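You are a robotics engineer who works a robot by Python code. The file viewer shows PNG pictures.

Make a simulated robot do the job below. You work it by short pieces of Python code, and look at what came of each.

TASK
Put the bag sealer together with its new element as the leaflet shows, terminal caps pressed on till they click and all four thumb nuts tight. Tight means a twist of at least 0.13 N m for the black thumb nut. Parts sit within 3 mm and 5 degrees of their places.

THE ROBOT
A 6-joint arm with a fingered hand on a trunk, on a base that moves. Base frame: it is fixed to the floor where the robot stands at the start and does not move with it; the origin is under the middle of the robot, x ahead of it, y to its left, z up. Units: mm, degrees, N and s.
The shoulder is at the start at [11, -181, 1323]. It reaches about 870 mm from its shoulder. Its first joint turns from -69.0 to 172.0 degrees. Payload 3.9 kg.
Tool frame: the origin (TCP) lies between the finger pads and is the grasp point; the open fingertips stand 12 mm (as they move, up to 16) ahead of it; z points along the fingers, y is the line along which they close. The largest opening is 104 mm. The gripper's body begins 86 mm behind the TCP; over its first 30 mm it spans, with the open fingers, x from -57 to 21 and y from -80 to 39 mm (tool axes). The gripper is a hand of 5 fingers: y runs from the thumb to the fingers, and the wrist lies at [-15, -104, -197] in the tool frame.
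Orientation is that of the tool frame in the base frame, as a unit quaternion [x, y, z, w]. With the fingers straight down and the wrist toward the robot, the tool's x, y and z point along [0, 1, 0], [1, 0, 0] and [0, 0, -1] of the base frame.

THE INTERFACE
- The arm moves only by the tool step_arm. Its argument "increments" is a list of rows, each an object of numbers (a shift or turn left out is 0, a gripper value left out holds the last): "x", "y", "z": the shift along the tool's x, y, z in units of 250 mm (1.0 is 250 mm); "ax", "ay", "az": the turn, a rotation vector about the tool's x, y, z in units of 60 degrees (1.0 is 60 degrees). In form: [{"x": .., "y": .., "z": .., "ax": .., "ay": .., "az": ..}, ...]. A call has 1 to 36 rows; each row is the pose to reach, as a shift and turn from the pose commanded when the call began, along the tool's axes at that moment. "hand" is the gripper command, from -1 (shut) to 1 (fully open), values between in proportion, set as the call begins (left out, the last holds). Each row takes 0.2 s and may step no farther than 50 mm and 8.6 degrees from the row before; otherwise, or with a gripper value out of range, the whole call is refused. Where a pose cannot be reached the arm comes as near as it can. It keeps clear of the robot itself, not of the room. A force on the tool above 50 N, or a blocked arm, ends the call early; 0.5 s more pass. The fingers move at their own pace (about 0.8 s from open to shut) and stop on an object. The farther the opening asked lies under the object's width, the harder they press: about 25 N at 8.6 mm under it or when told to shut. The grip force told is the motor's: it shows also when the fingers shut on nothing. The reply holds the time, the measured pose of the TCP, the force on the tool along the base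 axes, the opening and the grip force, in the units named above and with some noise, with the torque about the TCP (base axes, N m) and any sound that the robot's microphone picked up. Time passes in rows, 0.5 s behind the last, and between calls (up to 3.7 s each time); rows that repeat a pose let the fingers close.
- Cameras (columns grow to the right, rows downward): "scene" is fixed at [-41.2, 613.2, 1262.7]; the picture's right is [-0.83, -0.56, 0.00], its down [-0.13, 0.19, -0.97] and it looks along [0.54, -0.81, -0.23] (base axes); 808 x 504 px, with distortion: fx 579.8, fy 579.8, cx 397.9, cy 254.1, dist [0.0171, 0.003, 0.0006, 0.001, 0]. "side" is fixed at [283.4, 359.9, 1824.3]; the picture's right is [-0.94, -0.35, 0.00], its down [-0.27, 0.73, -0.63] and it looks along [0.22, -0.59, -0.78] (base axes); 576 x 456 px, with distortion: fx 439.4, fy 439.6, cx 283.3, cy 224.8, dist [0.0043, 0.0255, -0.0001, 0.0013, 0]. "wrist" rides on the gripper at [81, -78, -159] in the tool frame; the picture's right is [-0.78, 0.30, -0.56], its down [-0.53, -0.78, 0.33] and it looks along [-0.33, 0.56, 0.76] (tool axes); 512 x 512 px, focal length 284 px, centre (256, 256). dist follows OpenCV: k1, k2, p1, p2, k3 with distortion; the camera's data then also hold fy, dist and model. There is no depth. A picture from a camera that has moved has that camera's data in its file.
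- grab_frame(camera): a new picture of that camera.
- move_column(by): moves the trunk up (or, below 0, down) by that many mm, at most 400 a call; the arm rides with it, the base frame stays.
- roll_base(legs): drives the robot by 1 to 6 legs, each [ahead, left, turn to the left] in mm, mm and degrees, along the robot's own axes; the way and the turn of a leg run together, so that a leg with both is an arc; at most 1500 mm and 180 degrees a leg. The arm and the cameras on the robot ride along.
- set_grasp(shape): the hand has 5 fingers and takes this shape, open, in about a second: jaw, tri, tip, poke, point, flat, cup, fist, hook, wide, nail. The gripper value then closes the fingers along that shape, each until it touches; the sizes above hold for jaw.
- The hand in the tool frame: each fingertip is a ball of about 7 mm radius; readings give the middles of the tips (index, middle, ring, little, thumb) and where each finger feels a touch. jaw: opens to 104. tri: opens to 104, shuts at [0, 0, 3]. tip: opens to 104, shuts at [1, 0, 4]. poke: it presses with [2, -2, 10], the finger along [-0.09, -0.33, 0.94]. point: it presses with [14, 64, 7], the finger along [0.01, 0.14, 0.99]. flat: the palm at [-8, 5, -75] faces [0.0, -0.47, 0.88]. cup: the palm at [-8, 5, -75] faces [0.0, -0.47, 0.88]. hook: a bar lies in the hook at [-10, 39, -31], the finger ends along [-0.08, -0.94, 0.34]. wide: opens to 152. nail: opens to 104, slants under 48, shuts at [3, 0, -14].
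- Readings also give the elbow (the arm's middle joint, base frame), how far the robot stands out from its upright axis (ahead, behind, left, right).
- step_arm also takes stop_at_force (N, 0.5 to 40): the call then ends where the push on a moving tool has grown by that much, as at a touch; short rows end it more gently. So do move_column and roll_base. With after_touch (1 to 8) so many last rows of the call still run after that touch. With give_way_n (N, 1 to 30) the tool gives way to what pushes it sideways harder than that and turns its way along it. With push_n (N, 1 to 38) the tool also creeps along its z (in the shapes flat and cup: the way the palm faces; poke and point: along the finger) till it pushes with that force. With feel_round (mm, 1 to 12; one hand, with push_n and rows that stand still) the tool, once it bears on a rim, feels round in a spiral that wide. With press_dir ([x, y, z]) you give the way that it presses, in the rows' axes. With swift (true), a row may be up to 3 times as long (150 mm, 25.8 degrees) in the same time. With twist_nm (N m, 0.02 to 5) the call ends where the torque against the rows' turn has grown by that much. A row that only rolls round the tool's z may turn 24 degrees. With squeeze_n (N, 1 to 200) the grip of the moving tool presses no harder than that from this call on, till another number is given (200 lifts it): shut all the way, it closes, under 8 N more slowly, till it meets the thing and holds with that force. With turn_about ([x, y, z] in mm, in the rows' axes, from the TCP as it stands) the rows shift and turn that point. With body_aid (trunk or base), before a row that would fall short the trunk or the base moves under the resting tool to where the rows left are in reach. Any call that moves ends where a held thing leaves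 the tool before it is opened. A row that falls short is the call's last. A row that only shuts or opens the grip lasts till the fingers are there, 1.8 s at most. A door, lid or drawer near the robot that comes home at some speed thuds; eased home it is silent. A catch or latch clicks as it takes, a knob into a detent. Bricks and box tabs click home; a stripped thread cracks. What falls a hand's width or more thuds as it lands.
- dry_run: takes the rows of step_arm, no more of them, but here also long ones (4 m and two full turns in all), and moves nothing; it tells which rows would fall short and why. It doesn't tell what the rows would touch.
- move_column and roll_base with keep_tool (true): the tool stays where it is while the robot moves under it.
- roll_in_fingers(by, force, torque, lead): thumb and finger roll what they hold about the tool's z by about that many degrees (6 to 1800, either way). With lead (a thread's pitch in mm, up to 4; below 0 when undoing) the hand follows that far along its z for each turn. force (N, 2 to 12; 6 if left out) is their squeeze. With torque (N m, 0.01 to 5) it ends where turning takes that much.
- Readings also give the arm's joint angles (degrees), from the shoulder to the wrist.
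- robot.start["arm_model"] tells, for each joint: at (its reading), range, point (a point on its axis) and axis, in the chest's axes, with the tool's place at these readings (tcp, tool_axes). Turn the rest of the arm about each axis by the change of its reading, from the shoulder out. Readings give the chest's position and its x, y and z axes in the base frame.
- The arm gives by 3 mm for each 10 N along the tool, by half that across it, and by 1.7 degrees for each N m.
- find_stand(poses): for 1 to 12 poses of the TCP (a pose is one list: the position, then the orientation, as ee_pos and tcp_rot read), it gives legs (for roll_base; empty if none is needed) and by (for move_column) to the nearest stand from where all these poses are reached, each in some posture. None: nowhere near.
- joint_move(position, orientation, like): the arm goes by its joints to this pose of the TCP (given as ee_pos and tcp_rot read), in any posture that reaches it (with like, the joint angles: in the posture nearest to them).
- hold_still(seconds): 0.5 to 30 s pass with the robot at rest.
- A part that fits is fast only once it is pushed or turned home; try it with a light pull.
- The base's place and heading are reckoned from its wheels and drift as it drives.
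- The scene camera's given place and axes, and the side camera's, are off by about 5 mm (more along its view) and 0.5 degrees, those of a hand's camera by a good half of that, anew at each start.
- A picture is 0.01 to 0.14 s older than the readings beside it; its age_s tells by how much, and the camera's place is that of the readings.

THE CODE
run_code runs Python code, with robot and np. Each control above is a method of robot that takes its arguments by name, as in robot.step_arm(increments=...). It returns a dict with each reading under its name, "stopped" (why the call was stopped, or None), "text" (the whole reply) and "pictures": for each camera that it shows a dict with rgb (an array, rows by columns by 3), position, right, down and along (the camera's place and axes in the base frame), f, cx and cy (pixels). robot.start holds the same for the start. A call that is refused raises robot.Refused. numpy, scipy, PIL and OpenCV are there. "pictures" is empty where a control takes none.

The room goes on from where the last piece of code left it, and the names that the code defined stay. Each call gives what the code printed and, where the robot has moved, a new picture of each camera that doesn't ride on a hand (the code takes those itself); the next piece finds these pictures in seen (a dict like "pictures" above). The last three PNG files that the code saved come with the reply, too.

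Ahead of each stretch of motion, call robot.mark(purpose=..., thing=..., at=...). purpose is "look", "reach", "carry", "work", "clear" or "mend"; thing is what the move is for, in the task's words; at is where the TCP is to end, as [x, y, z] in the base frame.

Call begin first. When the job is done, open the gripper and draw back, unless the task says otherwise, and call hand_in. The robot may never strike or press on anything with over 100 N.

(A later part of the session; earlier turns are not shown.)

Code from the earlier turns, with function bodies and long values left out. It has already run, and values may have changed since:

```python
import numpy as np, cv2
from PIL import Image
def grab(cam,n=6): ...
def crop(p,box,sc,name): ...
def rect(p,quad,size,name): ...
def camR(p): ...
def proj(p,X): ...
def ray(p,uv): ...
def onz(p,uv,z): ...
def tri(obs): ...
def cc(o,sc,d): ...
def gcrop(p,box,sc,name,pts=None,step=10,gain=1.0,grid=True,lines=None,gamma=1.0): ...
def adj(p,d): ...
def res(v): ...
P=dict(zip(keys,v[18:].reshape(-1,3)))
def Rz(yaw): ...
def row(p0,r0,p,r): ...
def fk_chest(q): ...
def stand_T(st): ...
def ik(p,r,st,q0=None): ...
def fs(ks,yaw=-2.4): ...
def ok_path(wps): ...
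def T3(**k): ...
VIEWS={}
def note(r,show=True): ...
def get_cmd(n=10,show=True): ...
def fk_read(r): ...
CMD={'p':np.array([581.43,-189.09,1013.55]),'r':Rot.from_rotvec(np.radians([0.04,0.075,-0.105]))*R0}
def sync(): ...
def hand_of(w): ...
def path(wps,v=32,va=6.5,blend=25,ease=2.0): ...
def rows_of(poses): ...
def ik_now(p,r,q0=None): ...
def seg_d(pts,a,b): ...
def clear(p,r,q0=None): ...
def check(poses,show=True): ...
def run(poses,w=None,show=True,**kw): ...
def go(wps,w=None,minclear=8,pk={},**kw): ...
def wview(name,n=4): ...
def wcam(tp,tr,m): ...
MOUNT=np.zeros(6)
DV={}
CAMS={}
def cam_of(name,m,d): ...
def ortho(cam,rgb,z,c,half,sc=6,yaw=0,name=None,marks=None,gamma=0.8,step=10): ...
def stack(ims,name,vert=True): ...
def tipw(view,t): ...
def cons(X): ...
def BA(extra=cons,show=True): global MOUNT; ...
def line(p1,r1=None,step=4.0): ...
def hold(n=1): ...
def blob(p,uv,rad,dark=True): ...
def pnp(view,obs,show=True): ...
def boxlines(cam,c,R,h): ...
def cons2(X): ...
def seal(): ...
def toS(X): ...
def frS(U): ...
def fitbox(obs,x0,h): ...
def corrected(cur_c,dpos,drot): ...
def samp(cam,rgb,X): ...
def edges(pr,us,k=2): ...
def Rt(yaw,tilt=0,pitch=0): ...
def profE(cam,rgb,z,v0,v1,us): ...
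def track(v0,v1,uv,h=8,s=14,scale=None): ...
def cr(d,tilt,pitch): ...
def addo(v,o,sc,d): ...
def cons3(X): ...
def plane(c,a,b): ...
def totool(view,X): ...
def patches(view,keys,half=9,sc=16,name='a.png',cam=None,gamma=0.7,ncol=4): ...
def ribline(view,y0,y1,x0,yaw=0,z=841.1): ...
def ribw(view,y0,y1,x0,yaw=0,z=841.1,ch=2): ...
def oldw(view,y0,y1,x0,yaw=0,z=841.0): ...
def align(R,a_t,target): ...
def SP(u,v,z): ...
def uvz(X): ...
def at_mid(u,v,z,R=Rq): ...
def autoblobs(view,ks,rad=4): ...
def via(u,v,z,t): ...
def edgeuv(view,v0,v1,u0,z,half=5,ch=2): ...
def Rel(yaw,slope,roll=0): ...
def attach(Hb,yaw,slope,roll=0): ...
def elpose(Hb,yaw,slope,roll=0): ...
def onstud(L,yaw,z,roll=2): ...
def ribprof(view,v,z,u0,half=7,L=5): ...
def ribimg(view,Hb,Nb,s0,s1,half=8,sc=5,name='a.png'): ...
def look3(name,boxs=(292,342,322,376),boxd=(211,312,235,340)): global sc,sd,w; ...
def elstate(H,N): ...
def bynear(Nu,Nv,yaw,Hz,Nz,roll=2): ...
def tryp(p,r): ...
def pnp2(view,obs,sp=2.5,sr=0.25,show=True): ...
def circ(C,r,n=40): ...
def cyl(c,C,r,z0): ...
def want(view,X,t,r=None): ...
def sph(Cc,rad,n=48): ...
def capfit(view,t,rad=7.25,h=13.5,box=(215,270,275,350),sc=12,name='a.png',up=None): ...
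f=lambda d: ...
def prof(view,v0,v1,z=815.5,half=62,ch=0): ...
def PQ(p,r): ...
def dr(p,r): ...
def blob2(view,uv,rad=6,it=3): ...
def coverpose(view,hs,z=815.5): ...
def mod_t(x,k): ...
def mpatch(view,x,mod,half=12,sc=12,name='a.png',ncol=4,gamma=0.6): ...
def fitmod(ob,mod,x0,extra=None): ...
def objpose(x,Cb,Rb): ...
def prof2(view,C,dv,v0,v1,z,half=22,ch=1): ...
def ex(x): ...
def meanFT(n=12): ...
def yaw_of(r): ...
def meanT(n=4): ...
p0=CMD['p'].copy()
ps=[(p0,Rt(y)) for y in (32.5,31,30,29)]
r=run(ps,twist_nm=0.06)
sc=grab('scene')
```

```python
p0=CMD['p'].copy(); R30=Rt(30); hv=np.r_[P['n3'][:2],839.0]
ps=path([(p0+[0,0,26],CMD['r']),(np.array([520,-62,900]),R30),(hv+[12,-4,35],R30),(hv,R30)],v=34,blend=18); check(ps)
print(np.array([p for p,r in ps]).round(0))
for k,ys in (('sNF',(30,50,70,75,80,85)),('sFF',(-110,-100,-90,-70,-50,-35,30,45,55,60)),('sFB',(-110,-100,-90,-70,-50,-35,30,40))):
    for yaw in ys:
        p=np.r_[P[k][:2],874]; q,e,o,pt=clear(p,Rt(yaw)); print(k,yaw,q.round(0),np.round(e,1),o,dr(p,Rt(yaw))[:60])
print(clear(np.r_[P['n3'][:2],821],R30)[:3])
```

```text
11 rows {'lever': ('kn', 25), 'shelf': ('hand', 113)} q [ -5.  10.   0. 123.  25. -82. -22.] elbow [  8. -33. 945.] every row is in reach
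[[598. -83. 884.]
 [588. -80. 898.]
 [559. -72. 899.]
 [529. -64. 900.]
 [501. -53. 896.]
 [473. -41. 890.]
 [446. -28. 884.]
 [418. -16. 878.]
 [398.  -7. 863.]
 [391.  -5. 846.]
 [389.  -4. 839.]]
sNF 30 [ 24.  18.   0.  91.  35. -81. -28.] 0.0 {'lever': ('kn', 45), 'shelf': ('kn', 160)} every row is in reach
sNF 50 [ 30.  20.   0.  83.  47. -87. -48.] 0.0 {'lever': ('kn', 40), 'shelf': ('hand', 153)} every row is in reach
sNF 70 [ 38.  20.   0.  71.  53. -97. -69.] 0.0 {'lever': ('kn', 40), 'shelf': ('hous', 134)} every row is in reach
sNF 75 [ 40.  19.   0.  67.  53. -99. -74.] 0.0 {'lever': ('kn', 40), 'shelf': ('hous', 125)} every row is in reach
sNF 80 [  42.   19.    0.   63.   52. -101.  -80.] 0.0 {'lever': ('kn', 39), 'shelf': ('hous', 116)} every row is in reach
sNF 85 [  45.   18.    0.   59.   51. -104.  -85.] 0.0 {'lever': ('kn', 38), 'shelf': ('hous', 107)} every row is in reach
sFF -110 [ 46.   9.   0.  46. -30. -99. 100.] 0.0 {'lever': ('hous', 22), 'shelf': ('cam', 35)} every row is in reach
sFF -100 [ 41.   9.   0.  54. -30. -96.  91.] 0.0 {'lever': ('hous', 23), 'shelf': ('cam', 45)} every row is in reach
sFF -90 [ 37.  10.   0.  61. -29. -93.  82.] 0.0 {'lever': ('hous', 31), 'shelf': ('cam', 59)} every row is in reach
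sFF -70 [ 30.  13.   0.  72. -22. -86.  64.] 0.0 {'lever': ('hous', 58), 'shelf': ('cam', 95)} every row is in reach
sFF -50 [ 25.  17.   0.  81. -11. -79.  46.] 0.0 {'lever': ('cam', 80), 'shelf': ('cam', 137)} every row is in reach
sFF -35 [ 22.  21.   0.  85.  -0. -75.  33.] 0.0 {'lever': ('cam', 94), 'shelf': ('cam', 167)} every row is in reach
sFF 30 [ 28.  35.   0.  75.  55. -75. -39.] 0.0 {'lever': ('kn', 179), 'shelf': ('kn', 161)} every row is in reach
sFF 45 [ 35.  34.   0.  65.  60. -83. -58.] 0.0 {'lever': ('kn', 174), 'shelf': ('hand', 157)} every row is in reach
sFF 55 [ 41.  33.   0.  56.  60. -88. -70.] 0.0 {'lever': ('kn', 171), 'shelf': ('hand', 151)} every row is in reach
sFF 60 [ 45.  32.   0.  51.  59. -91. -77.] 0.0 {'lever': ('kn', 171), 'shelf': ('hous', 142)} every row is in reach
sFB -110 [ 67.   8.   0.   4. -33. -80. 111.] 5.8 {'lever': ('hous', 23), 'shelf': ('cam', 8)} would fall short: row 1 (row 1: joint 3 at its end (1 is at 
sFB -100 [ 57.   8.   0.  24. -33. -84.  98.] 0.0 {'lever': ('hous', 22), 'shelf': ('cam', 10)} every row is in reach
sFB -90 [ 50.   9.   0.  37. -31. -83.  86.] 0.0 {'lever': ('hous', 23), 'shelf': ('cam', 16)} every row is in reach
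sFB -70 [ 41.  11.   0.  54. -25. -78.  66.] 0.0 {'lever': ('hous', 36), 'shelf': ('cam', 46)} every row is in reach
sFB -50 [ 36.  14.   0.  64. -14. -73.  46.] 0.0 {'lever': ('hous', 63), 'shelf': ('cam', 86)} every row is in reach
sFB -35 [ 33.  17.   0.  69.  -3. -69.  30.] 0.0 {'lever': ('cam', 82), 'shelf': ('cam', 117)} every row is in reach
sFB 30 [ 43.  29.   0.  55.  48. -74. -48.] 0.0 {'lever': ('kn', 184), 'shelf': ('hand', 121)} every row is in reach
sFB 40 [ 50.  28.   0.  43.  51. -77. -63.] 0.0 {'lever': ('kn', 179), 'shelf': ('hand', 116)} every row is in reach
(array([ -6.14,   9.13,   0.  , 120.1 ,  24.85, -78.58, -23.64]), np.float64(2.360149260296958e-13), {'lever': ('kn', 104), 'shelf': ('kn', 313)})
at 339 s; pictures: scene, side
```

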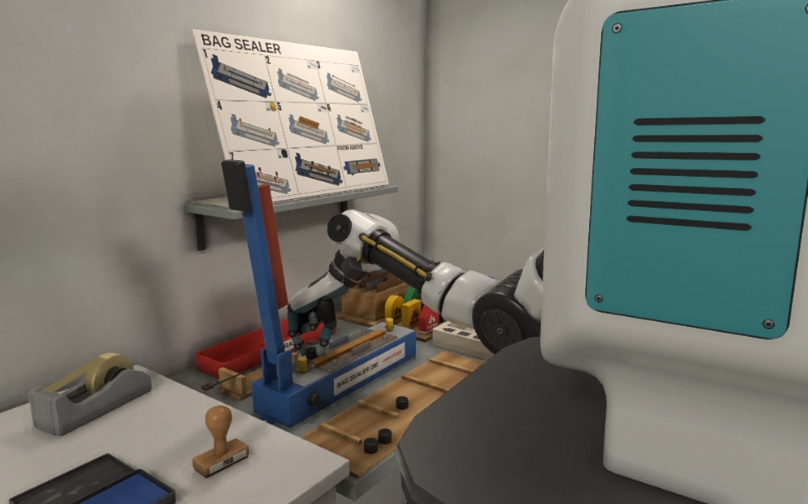

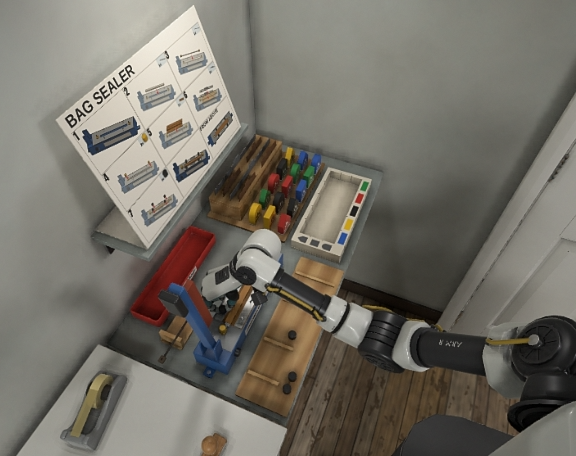

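```python
R0_=CMD['r']
ps=[(p0+[0,0,1.5],R0_),(p0+[0,0,8],R0_),(p0+[0,0,19],R0_)]+ps[1:]
robot.mark(purpose='reach',thing='thumb nut',at=hv.tolist())
r=run(ps,w=21.5)
wview('w123'); DV['w123']=np.r_[np.array(r['ee_pos'])-CMD['p']+[-0.3,1.5,1.5],0,0,0]
Image.fromarray(VIEWS['w123']['rgb']).resize((1024,1024),Image.BICUBIC).save('b.png')
org=patches('w123',['n3','n4','capA','n1'],half=18,sc=8); print(org)
```

```text
t 342.8 pos [387.8, -4.5, 840.7] F [-0.7, -1.3, -0.7] T [-0.02, 0.03, 0.02] w 22.4 g 0.1 stop None
    joints allow a turn about the tool's z of: [10.0, -70.0]
{'n3': (218, 294), 'n4': (198, 258), 'capA': (386, 212), 'n1': (310, 368)}
at 343 s; pictures: scene, side, b.png, a.png
```

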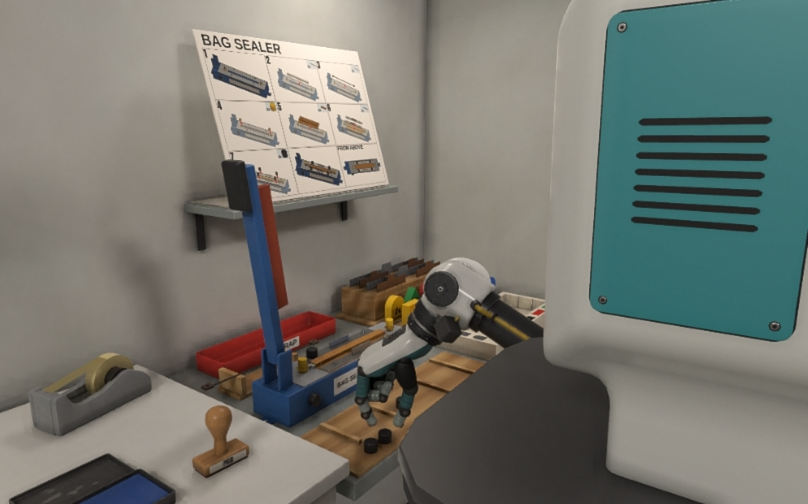

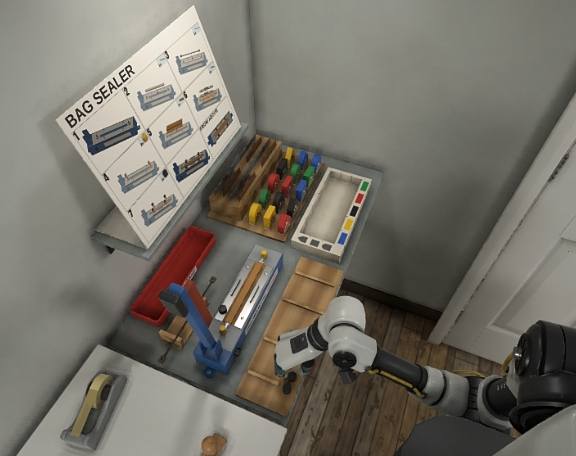

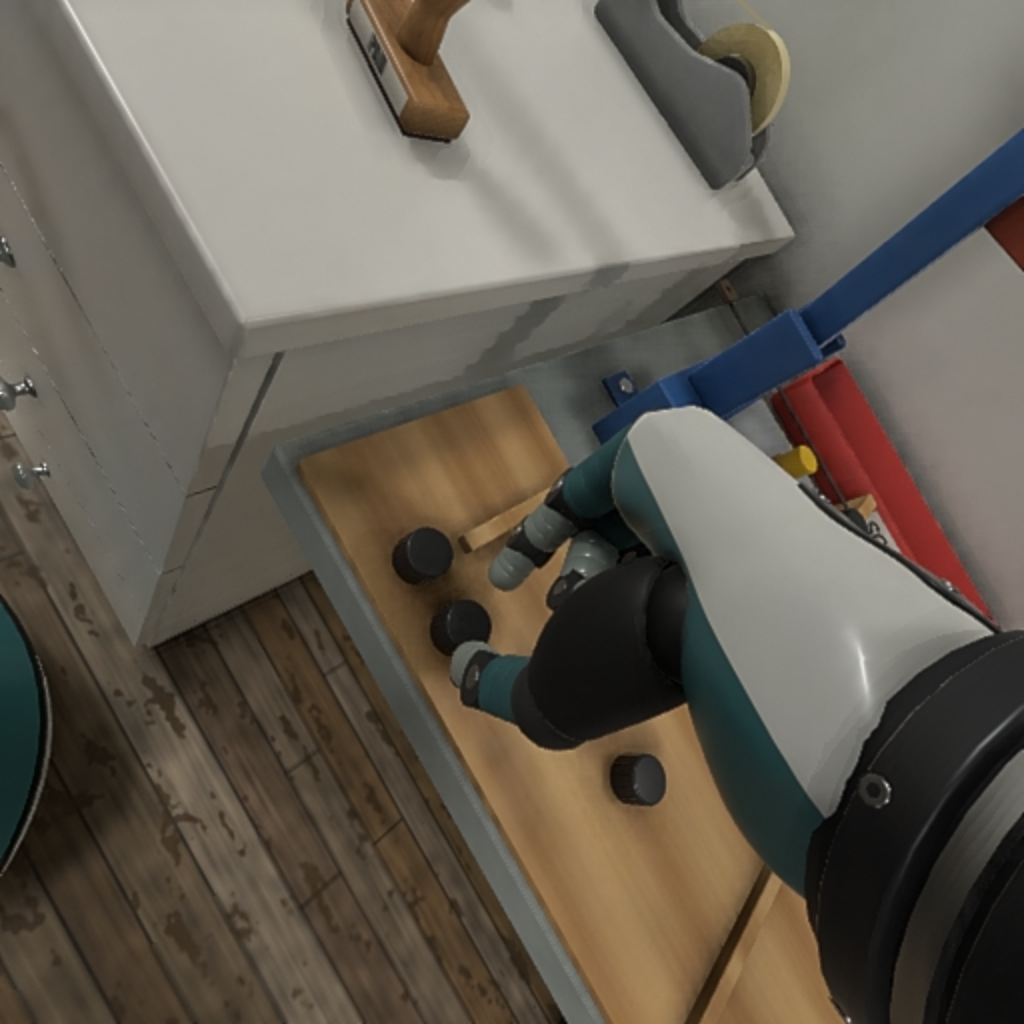

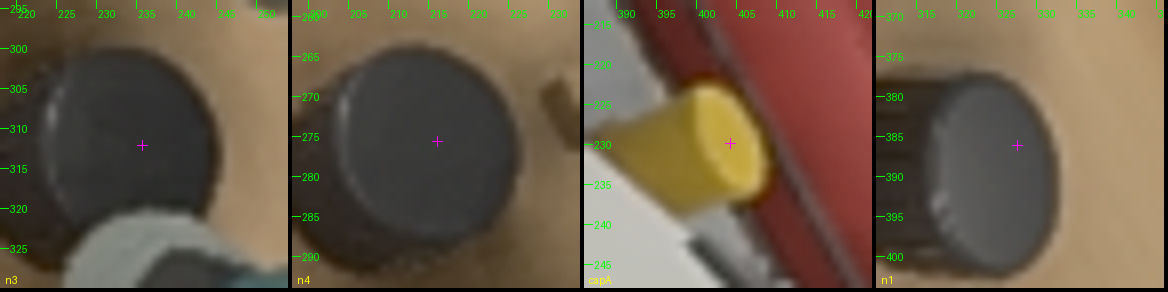

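```python
c=pnp2('w123',{'n3':(234.3,312.6),'n4':(215.0,275.8),'capA':(404.4,229.6)})
P['n1']=onz(c,(324.6,389.8),822.4); print(P['n1'])
print(totool('w123',P['n3']), want('w123',P['n3'],(0.1,-0.6,0)), np.array(r['ee_pos'])-CMD['p'])
```

```text
w123 [ 0.52  0.52  2.18 -0.01 -0.01 -0.02] {'n3': [0.2, -0.0], 'n4': [-0.2, -0.0], 'capA': [0.0, 0.0]}
[ 423.14 -100.82  822.4 ]
[-0.19 -0.7  18.69] [388.74  -4.31 820.31] [-0.89 -0.49  1.7 ]
at 343 s; pictures: none, as the robot has not moved
```

```python
tgt=np.array([388.35,-4.5,820.9])
robot.mark(purpose='reach',thing='thumb nut',at=tgt.tolist())
r=run(path([(tgt,R30)],v=8,ease=1),w=27,stop_at_force=6)
wview('w124'); DV['w124']=DV['w123'].copy()
capfit('w124',(0.1,-0.6,0),rad=9.6,h=14,box=(205,265,285,355),sc=10)
```

```text
t 344.3 pos [387.5, -5.4, 821.6] F [0.7, -0.5, 0.6] T [-0.04, 0.01, -0.03] w 26.6 g 0.1 stop None
    joints allow a turn about the tool's z of: [10.0, -70.0]
cmd [388.21  -4.44 820.56] rot err [ 0.04  0.03 29.98] rms 0.42514089340384875
at 344 s; pictures: scene, side, a.png
```

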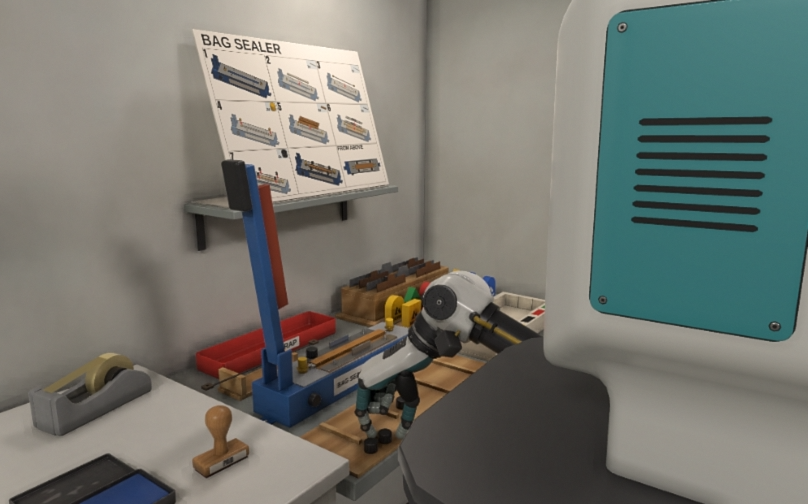

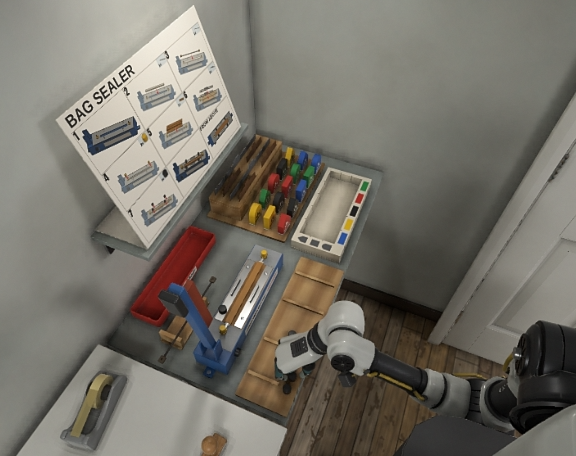

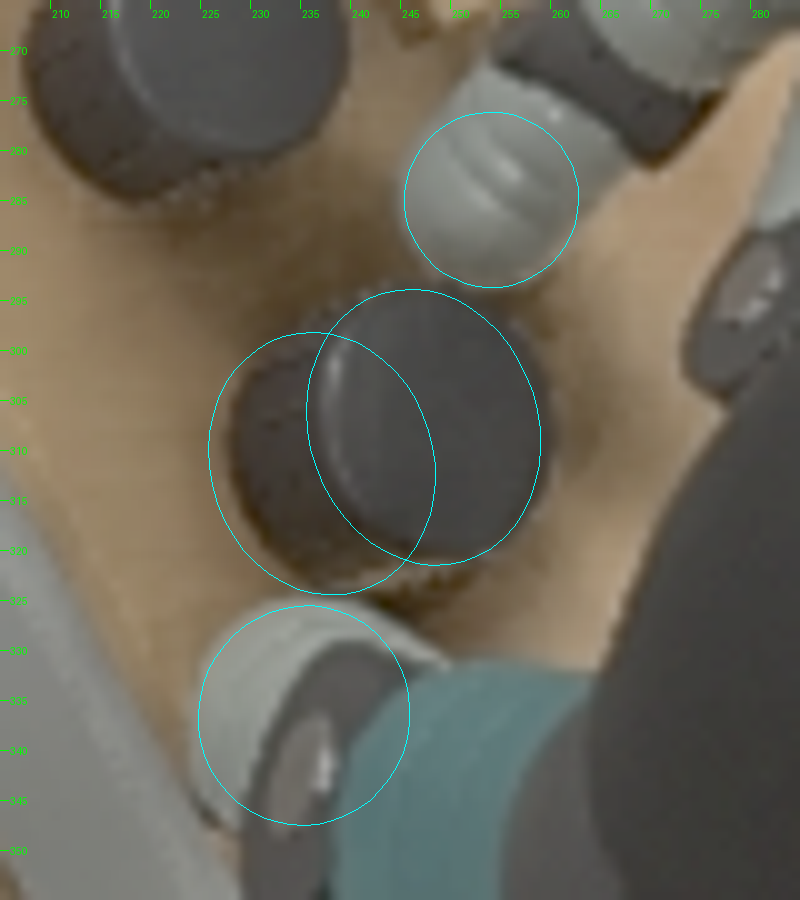

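```python
r=run(hold(1),hand=-1,squeeze_n=5); print(r['fingertips'])
wview('w125')
capfit('w125',(-0.15,0,0),rad=9.6,h=14,box=(205,265,285,355),sc=10)
p0=CMD['p'].copy(); R82=Rt(82); hv=np.r_[P['sNF'][:2],888.0]
ps=[(p0+[0,0,4],R30),(p0+[0,0,12],R30)]+path([(p0+[0,0,45],R30),(np.array([450,-35,899]),Rt(50)),(hv+[-8,3,10],R82),(hv,R82)],v=26,blend=18)[1:]
check(ps); print(np.array([p for p,r in ps]).round(0))
```

```text
t 345.2 pos [387.7, -5.3, 821.8] F [-0.4, 0.5, -0.9] T [-0.03, 0.0, 0.02] w 15.9 g 4.8 stop None
    mean force: [-0.02, 0.03, 0.05]
    touch: [[0.3, 10.3, 4.5], -, -, -, [-0.5, -10.8, 3.2]]
    joints allow a turn about the tool's z of: [10.0, -70.0]
[[0.5, 15.2, 3.5], [-8.1, -3.5, -49.6], [-25.0, -6.3, -57.6], [-36.2, -7.9, -64.4], [-0.2, -16.4, 2.7]]
14 rows {'lever': ('kn', 26), 'shelf': ('hous', 111)} q [  44.   19.    0.   63.   53. -104.  -80.] elbow [ 249.  -83. 1062.] every row is in reach
[[388.  -4. 825.]
 [388.  -4. 833.]
 [388.  -4. 848.]
 [395.  -8. 867.]
 [412. -16. 879.]
 [431. -26. 889.]
 [449. -35. 897.]
 [466. -43. 899.]
 [483. -51. 899.]
 [499. -59. 898.]
 [516. -67. 898.]
 [532. -74. 897.]
 [542. -79. 892.]
 [546. -80. 888.]]
at 345 s; pictures: scene, side, a.png
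```

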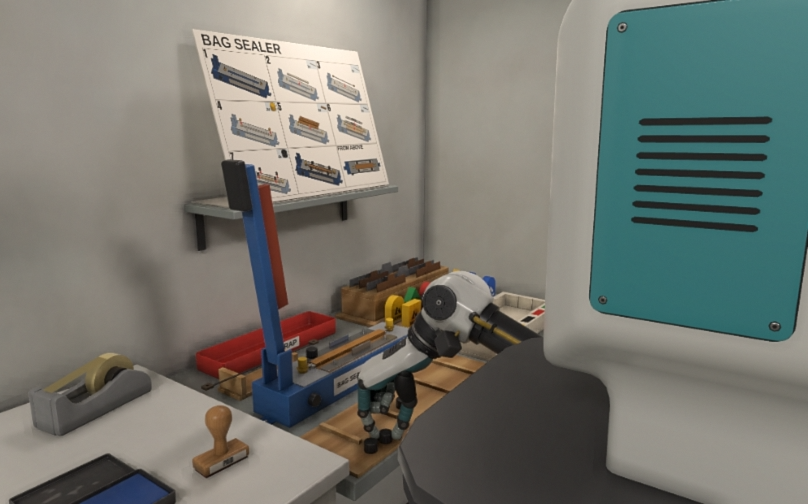

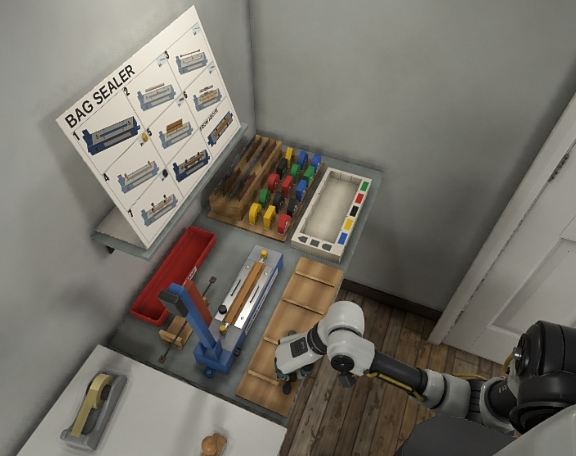

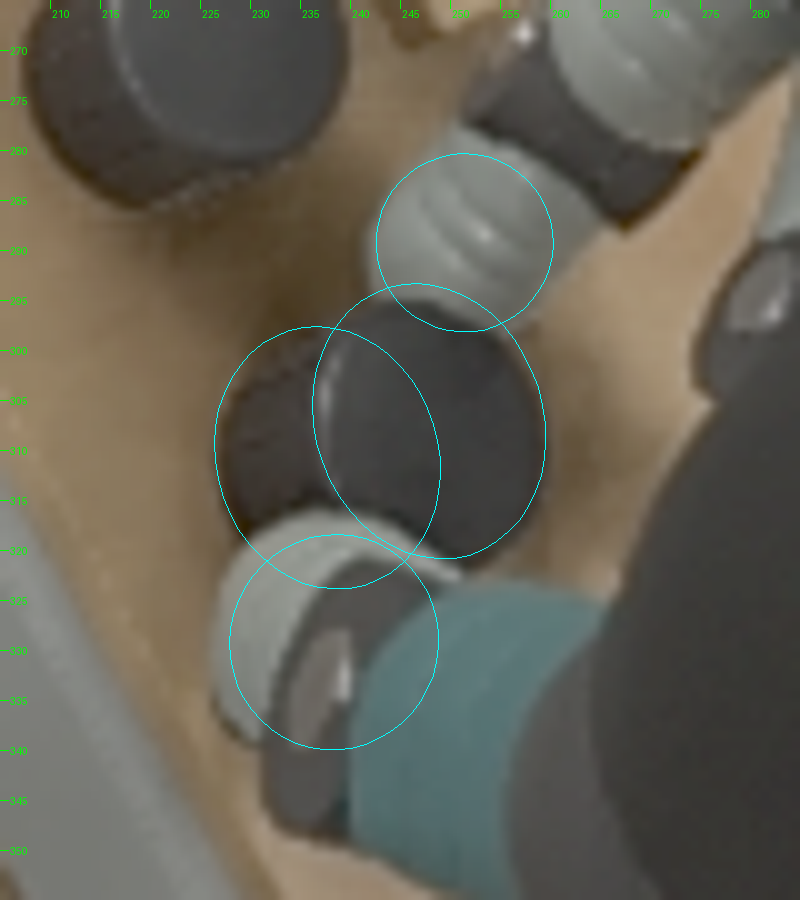

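```python
robot.mark(purpose='carry',thing='thumb nut',at=hv.tolist())
r=run(ps)
P['tNB']=np.r_[P['sNB'][:2],873.3]
wview('w126'); DV['w126']=np.r_[np.array(r['ee_pos'])-CMD['p']+[-0.8,0,1.8],-0.2,0.6,0]
Image.fromarray(VIEWS['w126']['rgb']).resize((1024,1024),Image.BICUBIC).save('b.png')
capfit('w126',(-0.15,-0.5,0),rad=9.6,h=14,box=(195,265,285,355),sc=10,name='c.png')
org=patches('w126',['capA','tNB','oFh','oN','n4','n1','sFF','sFB'],half=15,sc=9,ncol=4); print(org)
```

```text
t 349.2 pos [546.8, -80.4, 888.1] F [-1.2, -0.3, 0.0] T [0.02, 0.01, -0.01] w 15.5 g 4.8 stop None
    touch: [[-0.3, 8.4, 4.9], -, -, -, [0.3, -9.7, 3.2]]
    joints allow a turn about the tool's z of: [230.0, -30.0]
{'capA': (265, 253), 'tNB': (274, 320), 'oFh': (303, 446), 'oN': (325, 223), 'n4': (66, 125), 'n1': (22, 276), 'sFF': (141, 554), 'sFB': (226, 557)}
at 349 s; pictures: scene, side, b.png, c.png, a.png
```

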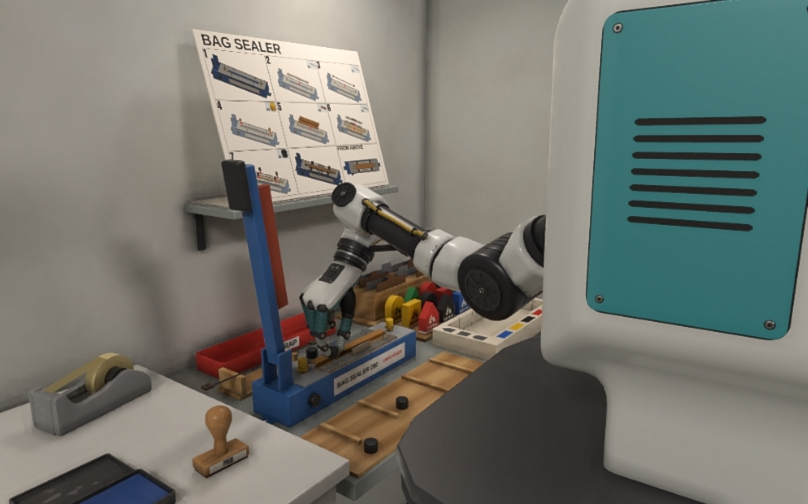

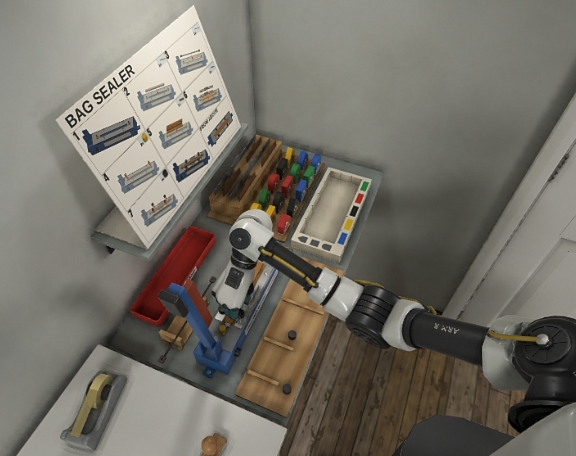

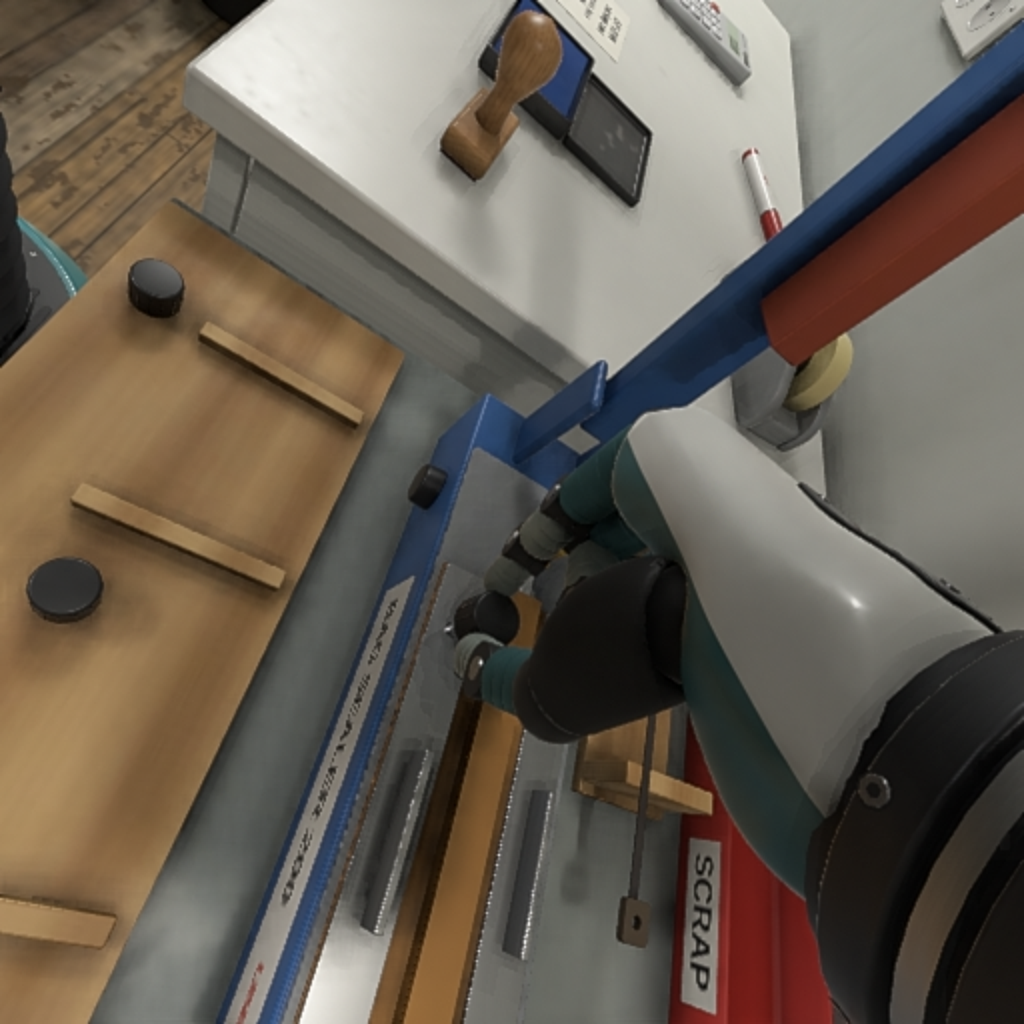

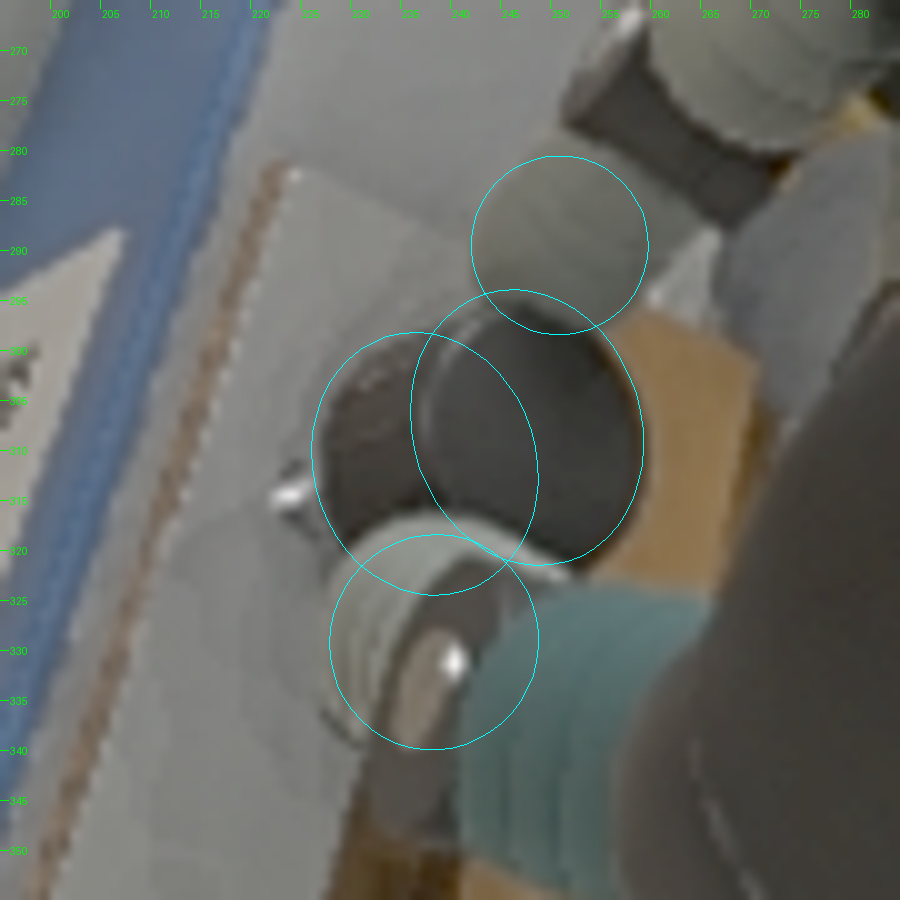

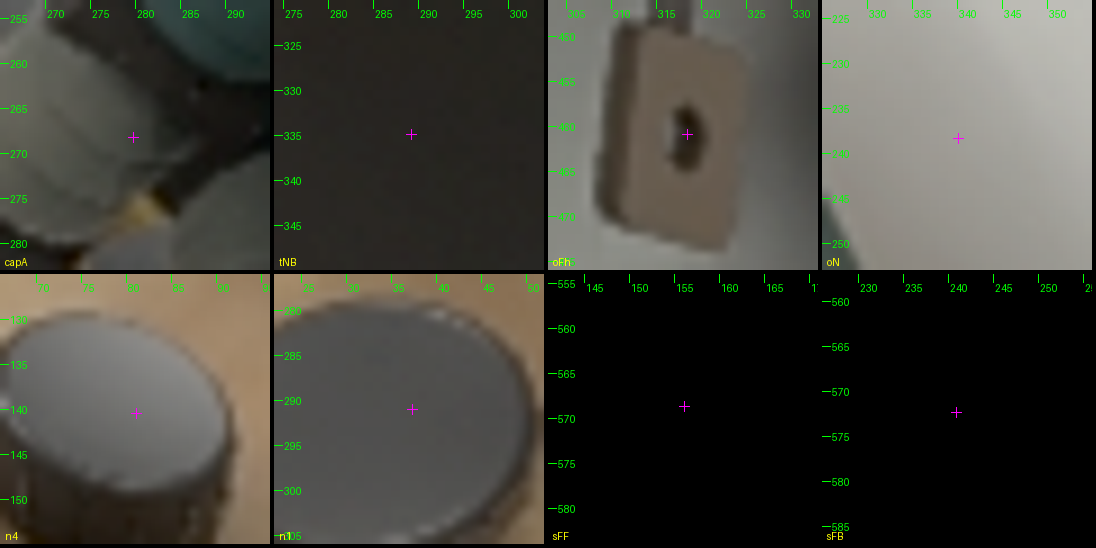

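```python
P['cBar']=onz(CAMS['w114'],(147.0,276.5),859.0); print(P['cBar'],uvz(P['cBar']), onz(CAMS['w115'],(153.4,272.6),859.0))
c=pnp2('w126',{'cBar':(224.4,282.5),'oFh':(318.0,461.3),'n4':(78.2,139.2),'n1':(32.6,292.8),'rFB2':tuple(proj(cam_of('w126',MOUNT,DV['w126']),P['rFB2'])[0])} if 0 else {'cBar':(224.4,282.5),'oFh':(318.0,461.3),'n4':(78.2,139.2),'n1':(32.6,292.8)})
print(totool('w126',P['sNF']), np.array(r['ee_pos'])-CMD['p'])
L=cyl(c,P['sNF'],2.5,859.2)
gcrop(VIEWS['w126'],(205,275,265,335),14,'a.png',lines=L,gamma=0.7)
sc=grab('scene'); gcrop(sc,(305,325,365,385),14,'b.png',gamma=0.7)
```

```text
[536.79 -55.49 859.  ] [-35.76  94.06 859.  ] [536.48 -56.26 859.  ]
w126 [ 0.62  0.85  0.95 -0.   -0.12 -0.36] {'cBar': [-0.1, -0.1], 'oFh': [-0.0, 0.4], 'n4': [-0.4, -0.0], 'n1': [1.2, -0.1]}
[ 0.53 -0.93 22.86] [ 1.23 -0.37  0.1 ]
at 349 s; pictures: a.png, b.png
```

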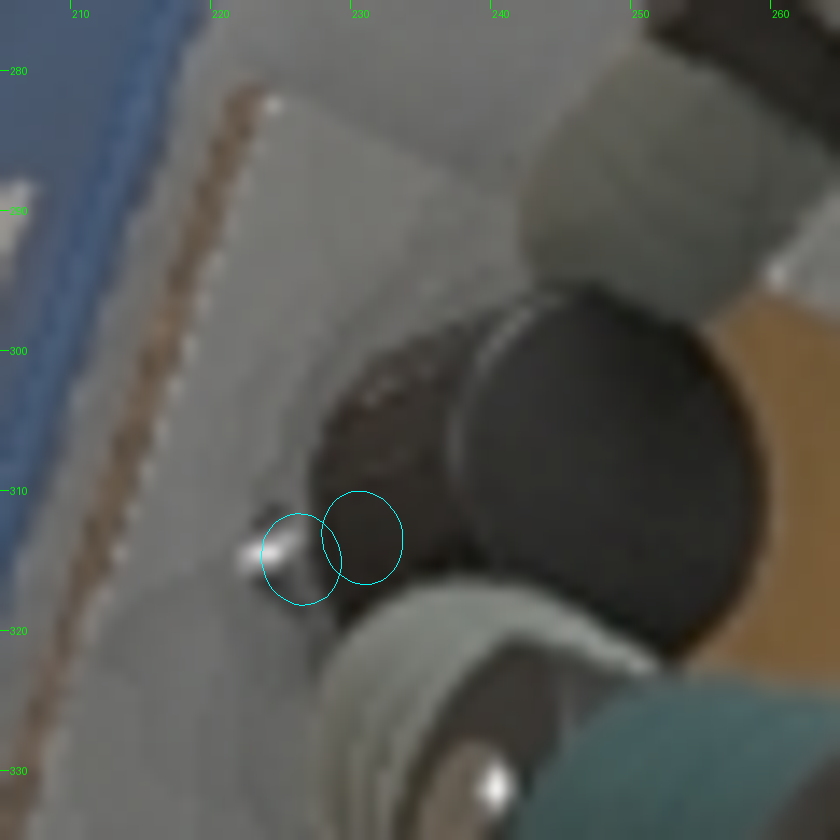

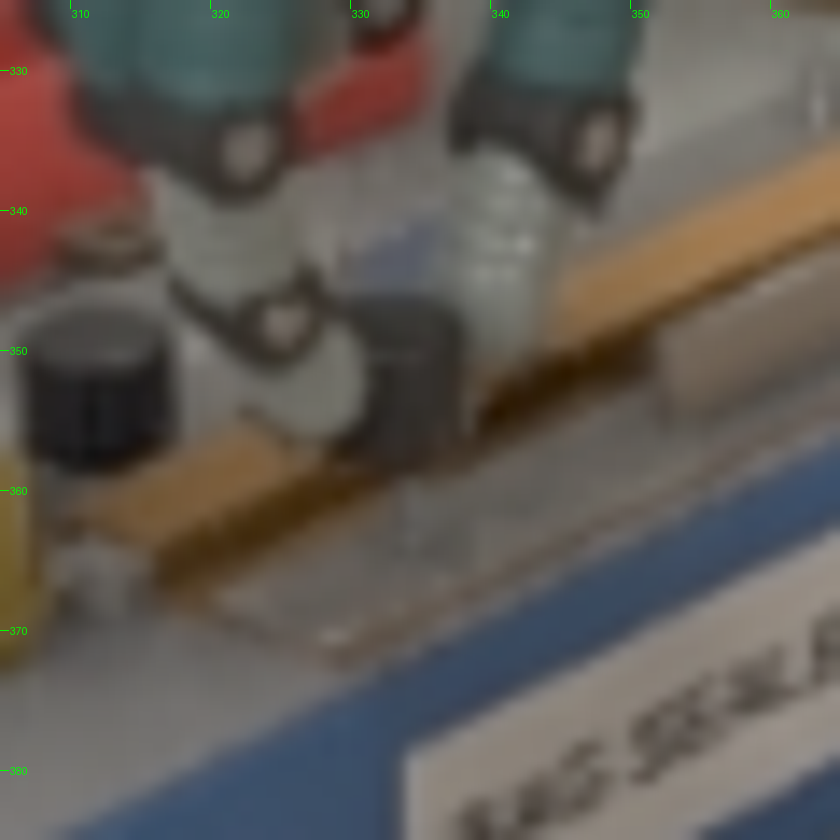

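```python
p0=CMD['p'].copy(); d=np.array([-1.1,-0.5,0])
ps=[(p0+d+[0,0,-z],R82) for z in (2.5,5.5,8,10,11.5,12.7,13.7,14.6,15.4)]
robot.mark(purpose='carry',thing='thumb nut',at=(p0+d+[0,0,-13]).tolist())
r=run(ps,stop_at_force=2); print(CMD['p'], r['fingertips'])
wview('w127'); DV['w127']=DV['w126'].copy()
capfit('w127',(-0.15,-0.5,0),rad=9.6,h=14,box=(195,265,285,355),sc=10)
sc=grab('scene'); gcrop(sc,(305,325,365,385),14,'b.png',gamma=0.7)
```

```text
t 351.4 pos [544.1, -80.9, 875.5] F [1.0, 0.8, 0.0] T [-0.01, 0.01, -0.03] w 14.6 g 3.2 stop stopped in row 9: the force on the tool changed by as much as was asked; the commanded pose now lies on the row's line, as far along as the tool got
    touch: [[0.1, 10.6, 3.0], -, -, -, [-1.3, -9.7, 2.5]]
    joints allow a turn about the tool's z of: [220.0, -30.0]
    stopped in row 9: the force on the tool changed by as much as was asked; the commanded pose now lies on the row's line, as far along as the tool got
cmd [544.67 -80.57 875.69] rot err [-0.04  0.01 82.  ] rms 0.4195798403900307
[544.67 -80.57 875.69] [[-0.4, 14.8, 3.9], [-8.2, -2.8, -54.1], [-24.6, -6.5, -61.0], [-35.7, -7.4, -66.4], [1.1, -15.5, 2.7]]
at 351 s; pictures: scene, side, a.png, b.png
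```

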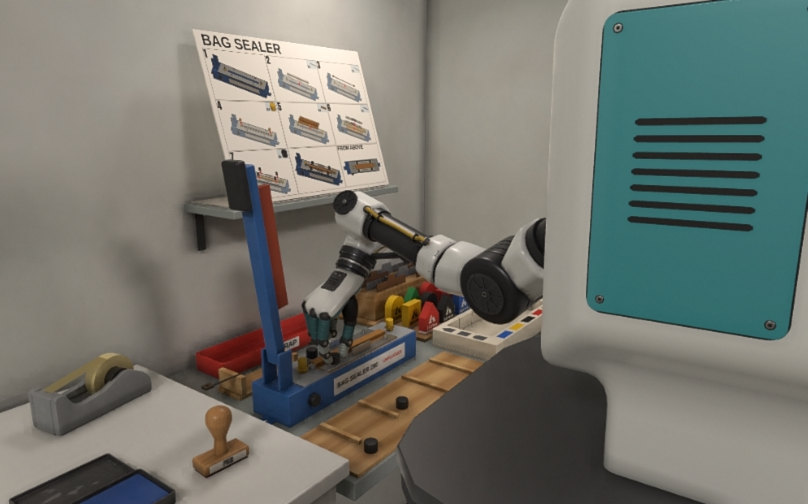

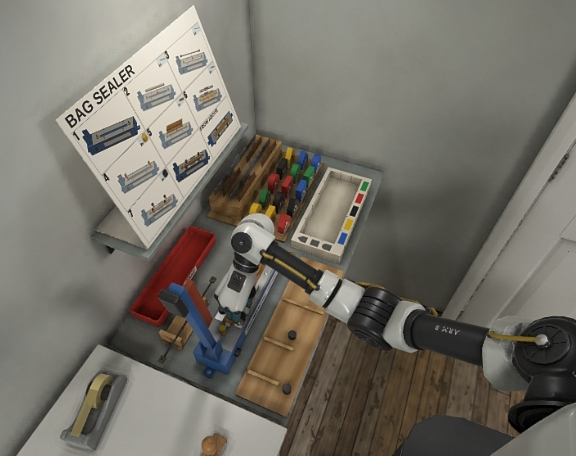

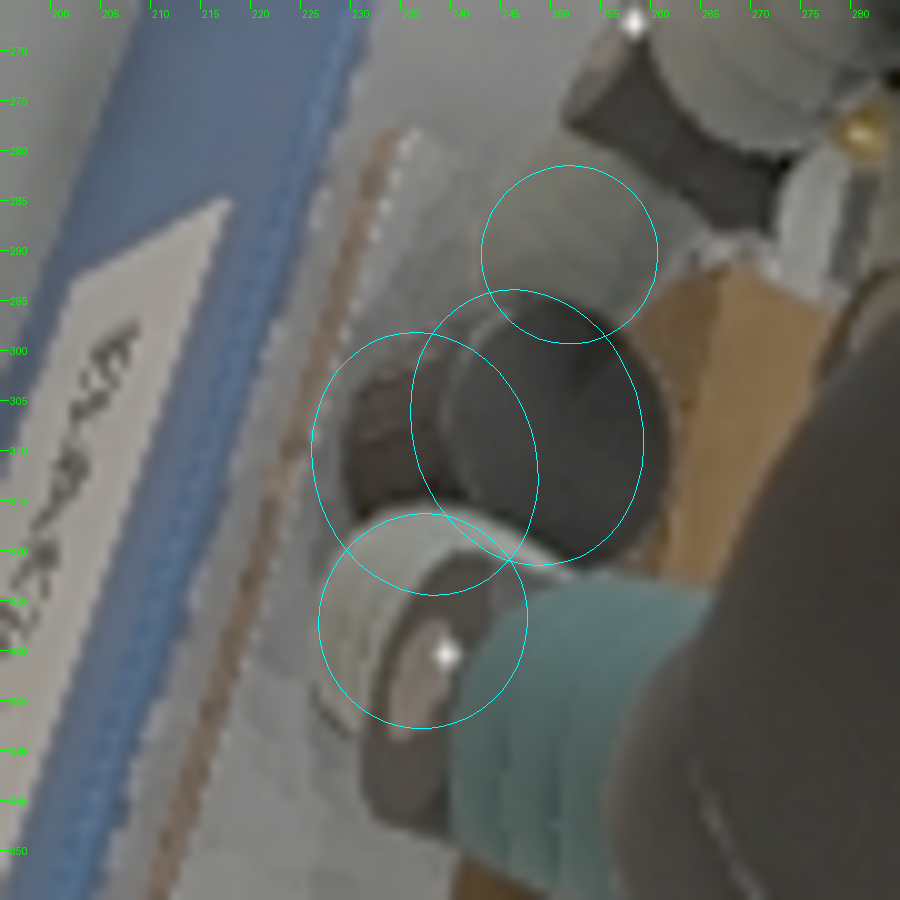

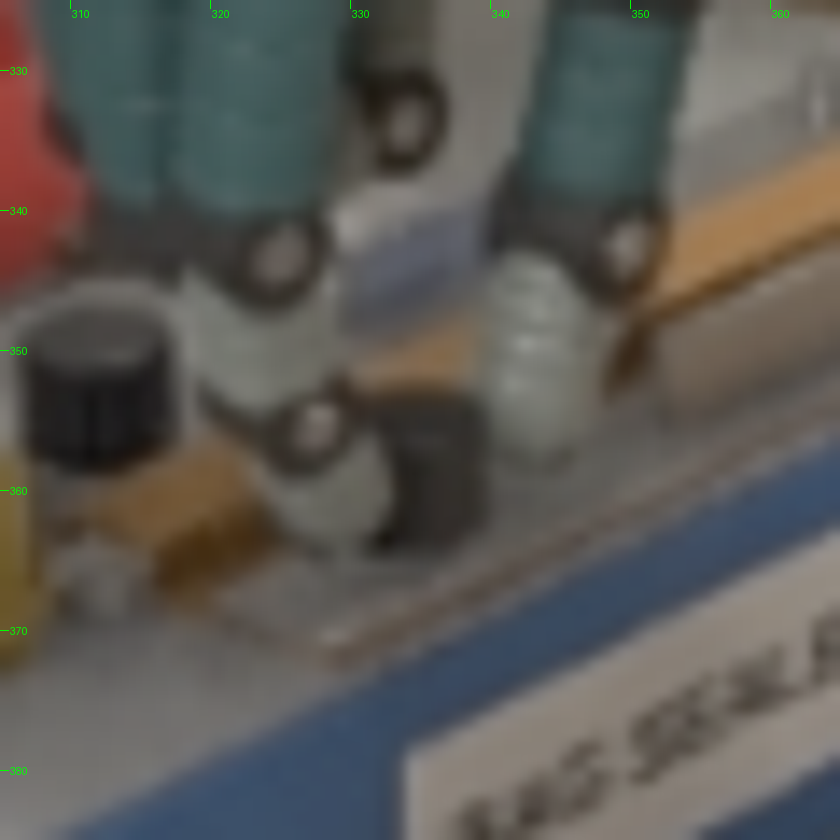

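```python
DV['w127']=DV['w126']+np.r_[-1.6,0,0,0,0,0]
org=patches('w127',['cBar','oFh','n4','n1'],half=22,sc=6,ncol=4); print(org)
```

```text
{'cBar': (213, 257), 'oFh': (309, 443), 'n4': (61, 109), 'n1': (16, 267)}
at 351 s; pictures: a.png
```

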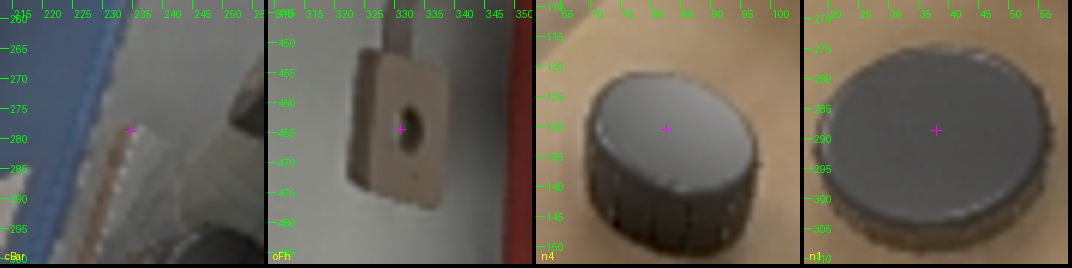

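```python
c=pnp2('w127',{'cBar':(236.3,278.7),'oFh':(332.2,464.6),'n4':(84.0,131.2),'n1':(37.5,289.7)})
print(totool('w127',np.r_[P['sNF'][:2],876.5]), tipw('w127',(0,0,0)))
L=cyl(c,np.r_[P['sNF'][:2],876.5],9.6,862.5)
gcrop(VIEWS['w127'],(205,275,275,345),12,'a.png',lines=L,gamma=0.6)
```

```text
w127 [-1.71  0.85  0.51  0.02 -0.06 -0.4 ] {'cBar': [-0.5, 0.4], 'oFh': [0.1, 0.2], 'n4': [-0.4, -0.1], 'n1': [1.8, -0.4]}
[-2.62  0.08 -0.29] [542.96 -79.73 876.21]
at 351 s; pictures: a.png
```

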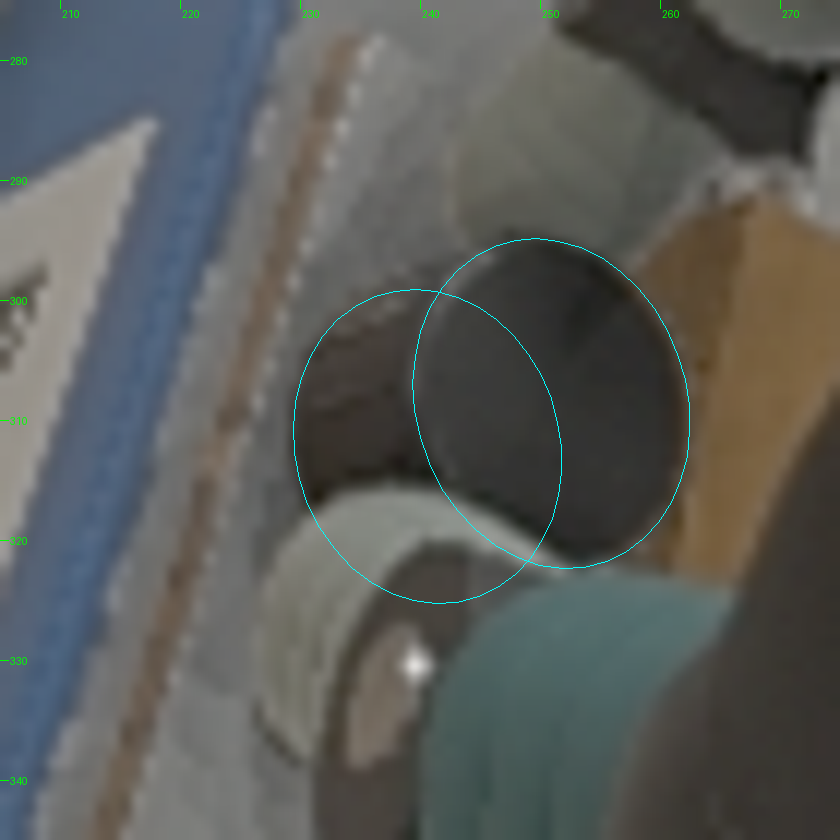

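```python
tg=CMD['p']+[1.5,0.1,-0.5]
robot.mark(purpose='work',thing='thumb nut',at=tg.tolist())
r=run([(tg,R82)]*2); print(r['fingertips'])
wview('w128')
capfit('w128',(-0.15,0,0),rad=9.6,h=14,box=(195,265,285,355),sc=10)
```

```text
t 351.9 pos [545.0, -80.8, 875.0] F [-1.9, 0.8, 0.1] T [0.01, 0.0, 0.01] w 14.7 g 3.1 stop None
    touch: [[0.4, 10.0, 2.5], -, -, -, [0.8, -9.2, 2.9]]
    joints allow a turn about the tool's z of: [220.0, -30.0]
[[-0.4, 14.8, 3.9], [-8.2, -2.8, -54.1], [-24.6, -6.5, -61.0], [-35.7, -7.4, -66.4], [1.1, -15.5, 2.7]]
at 352 s; pictures: scene, side, a.png
```

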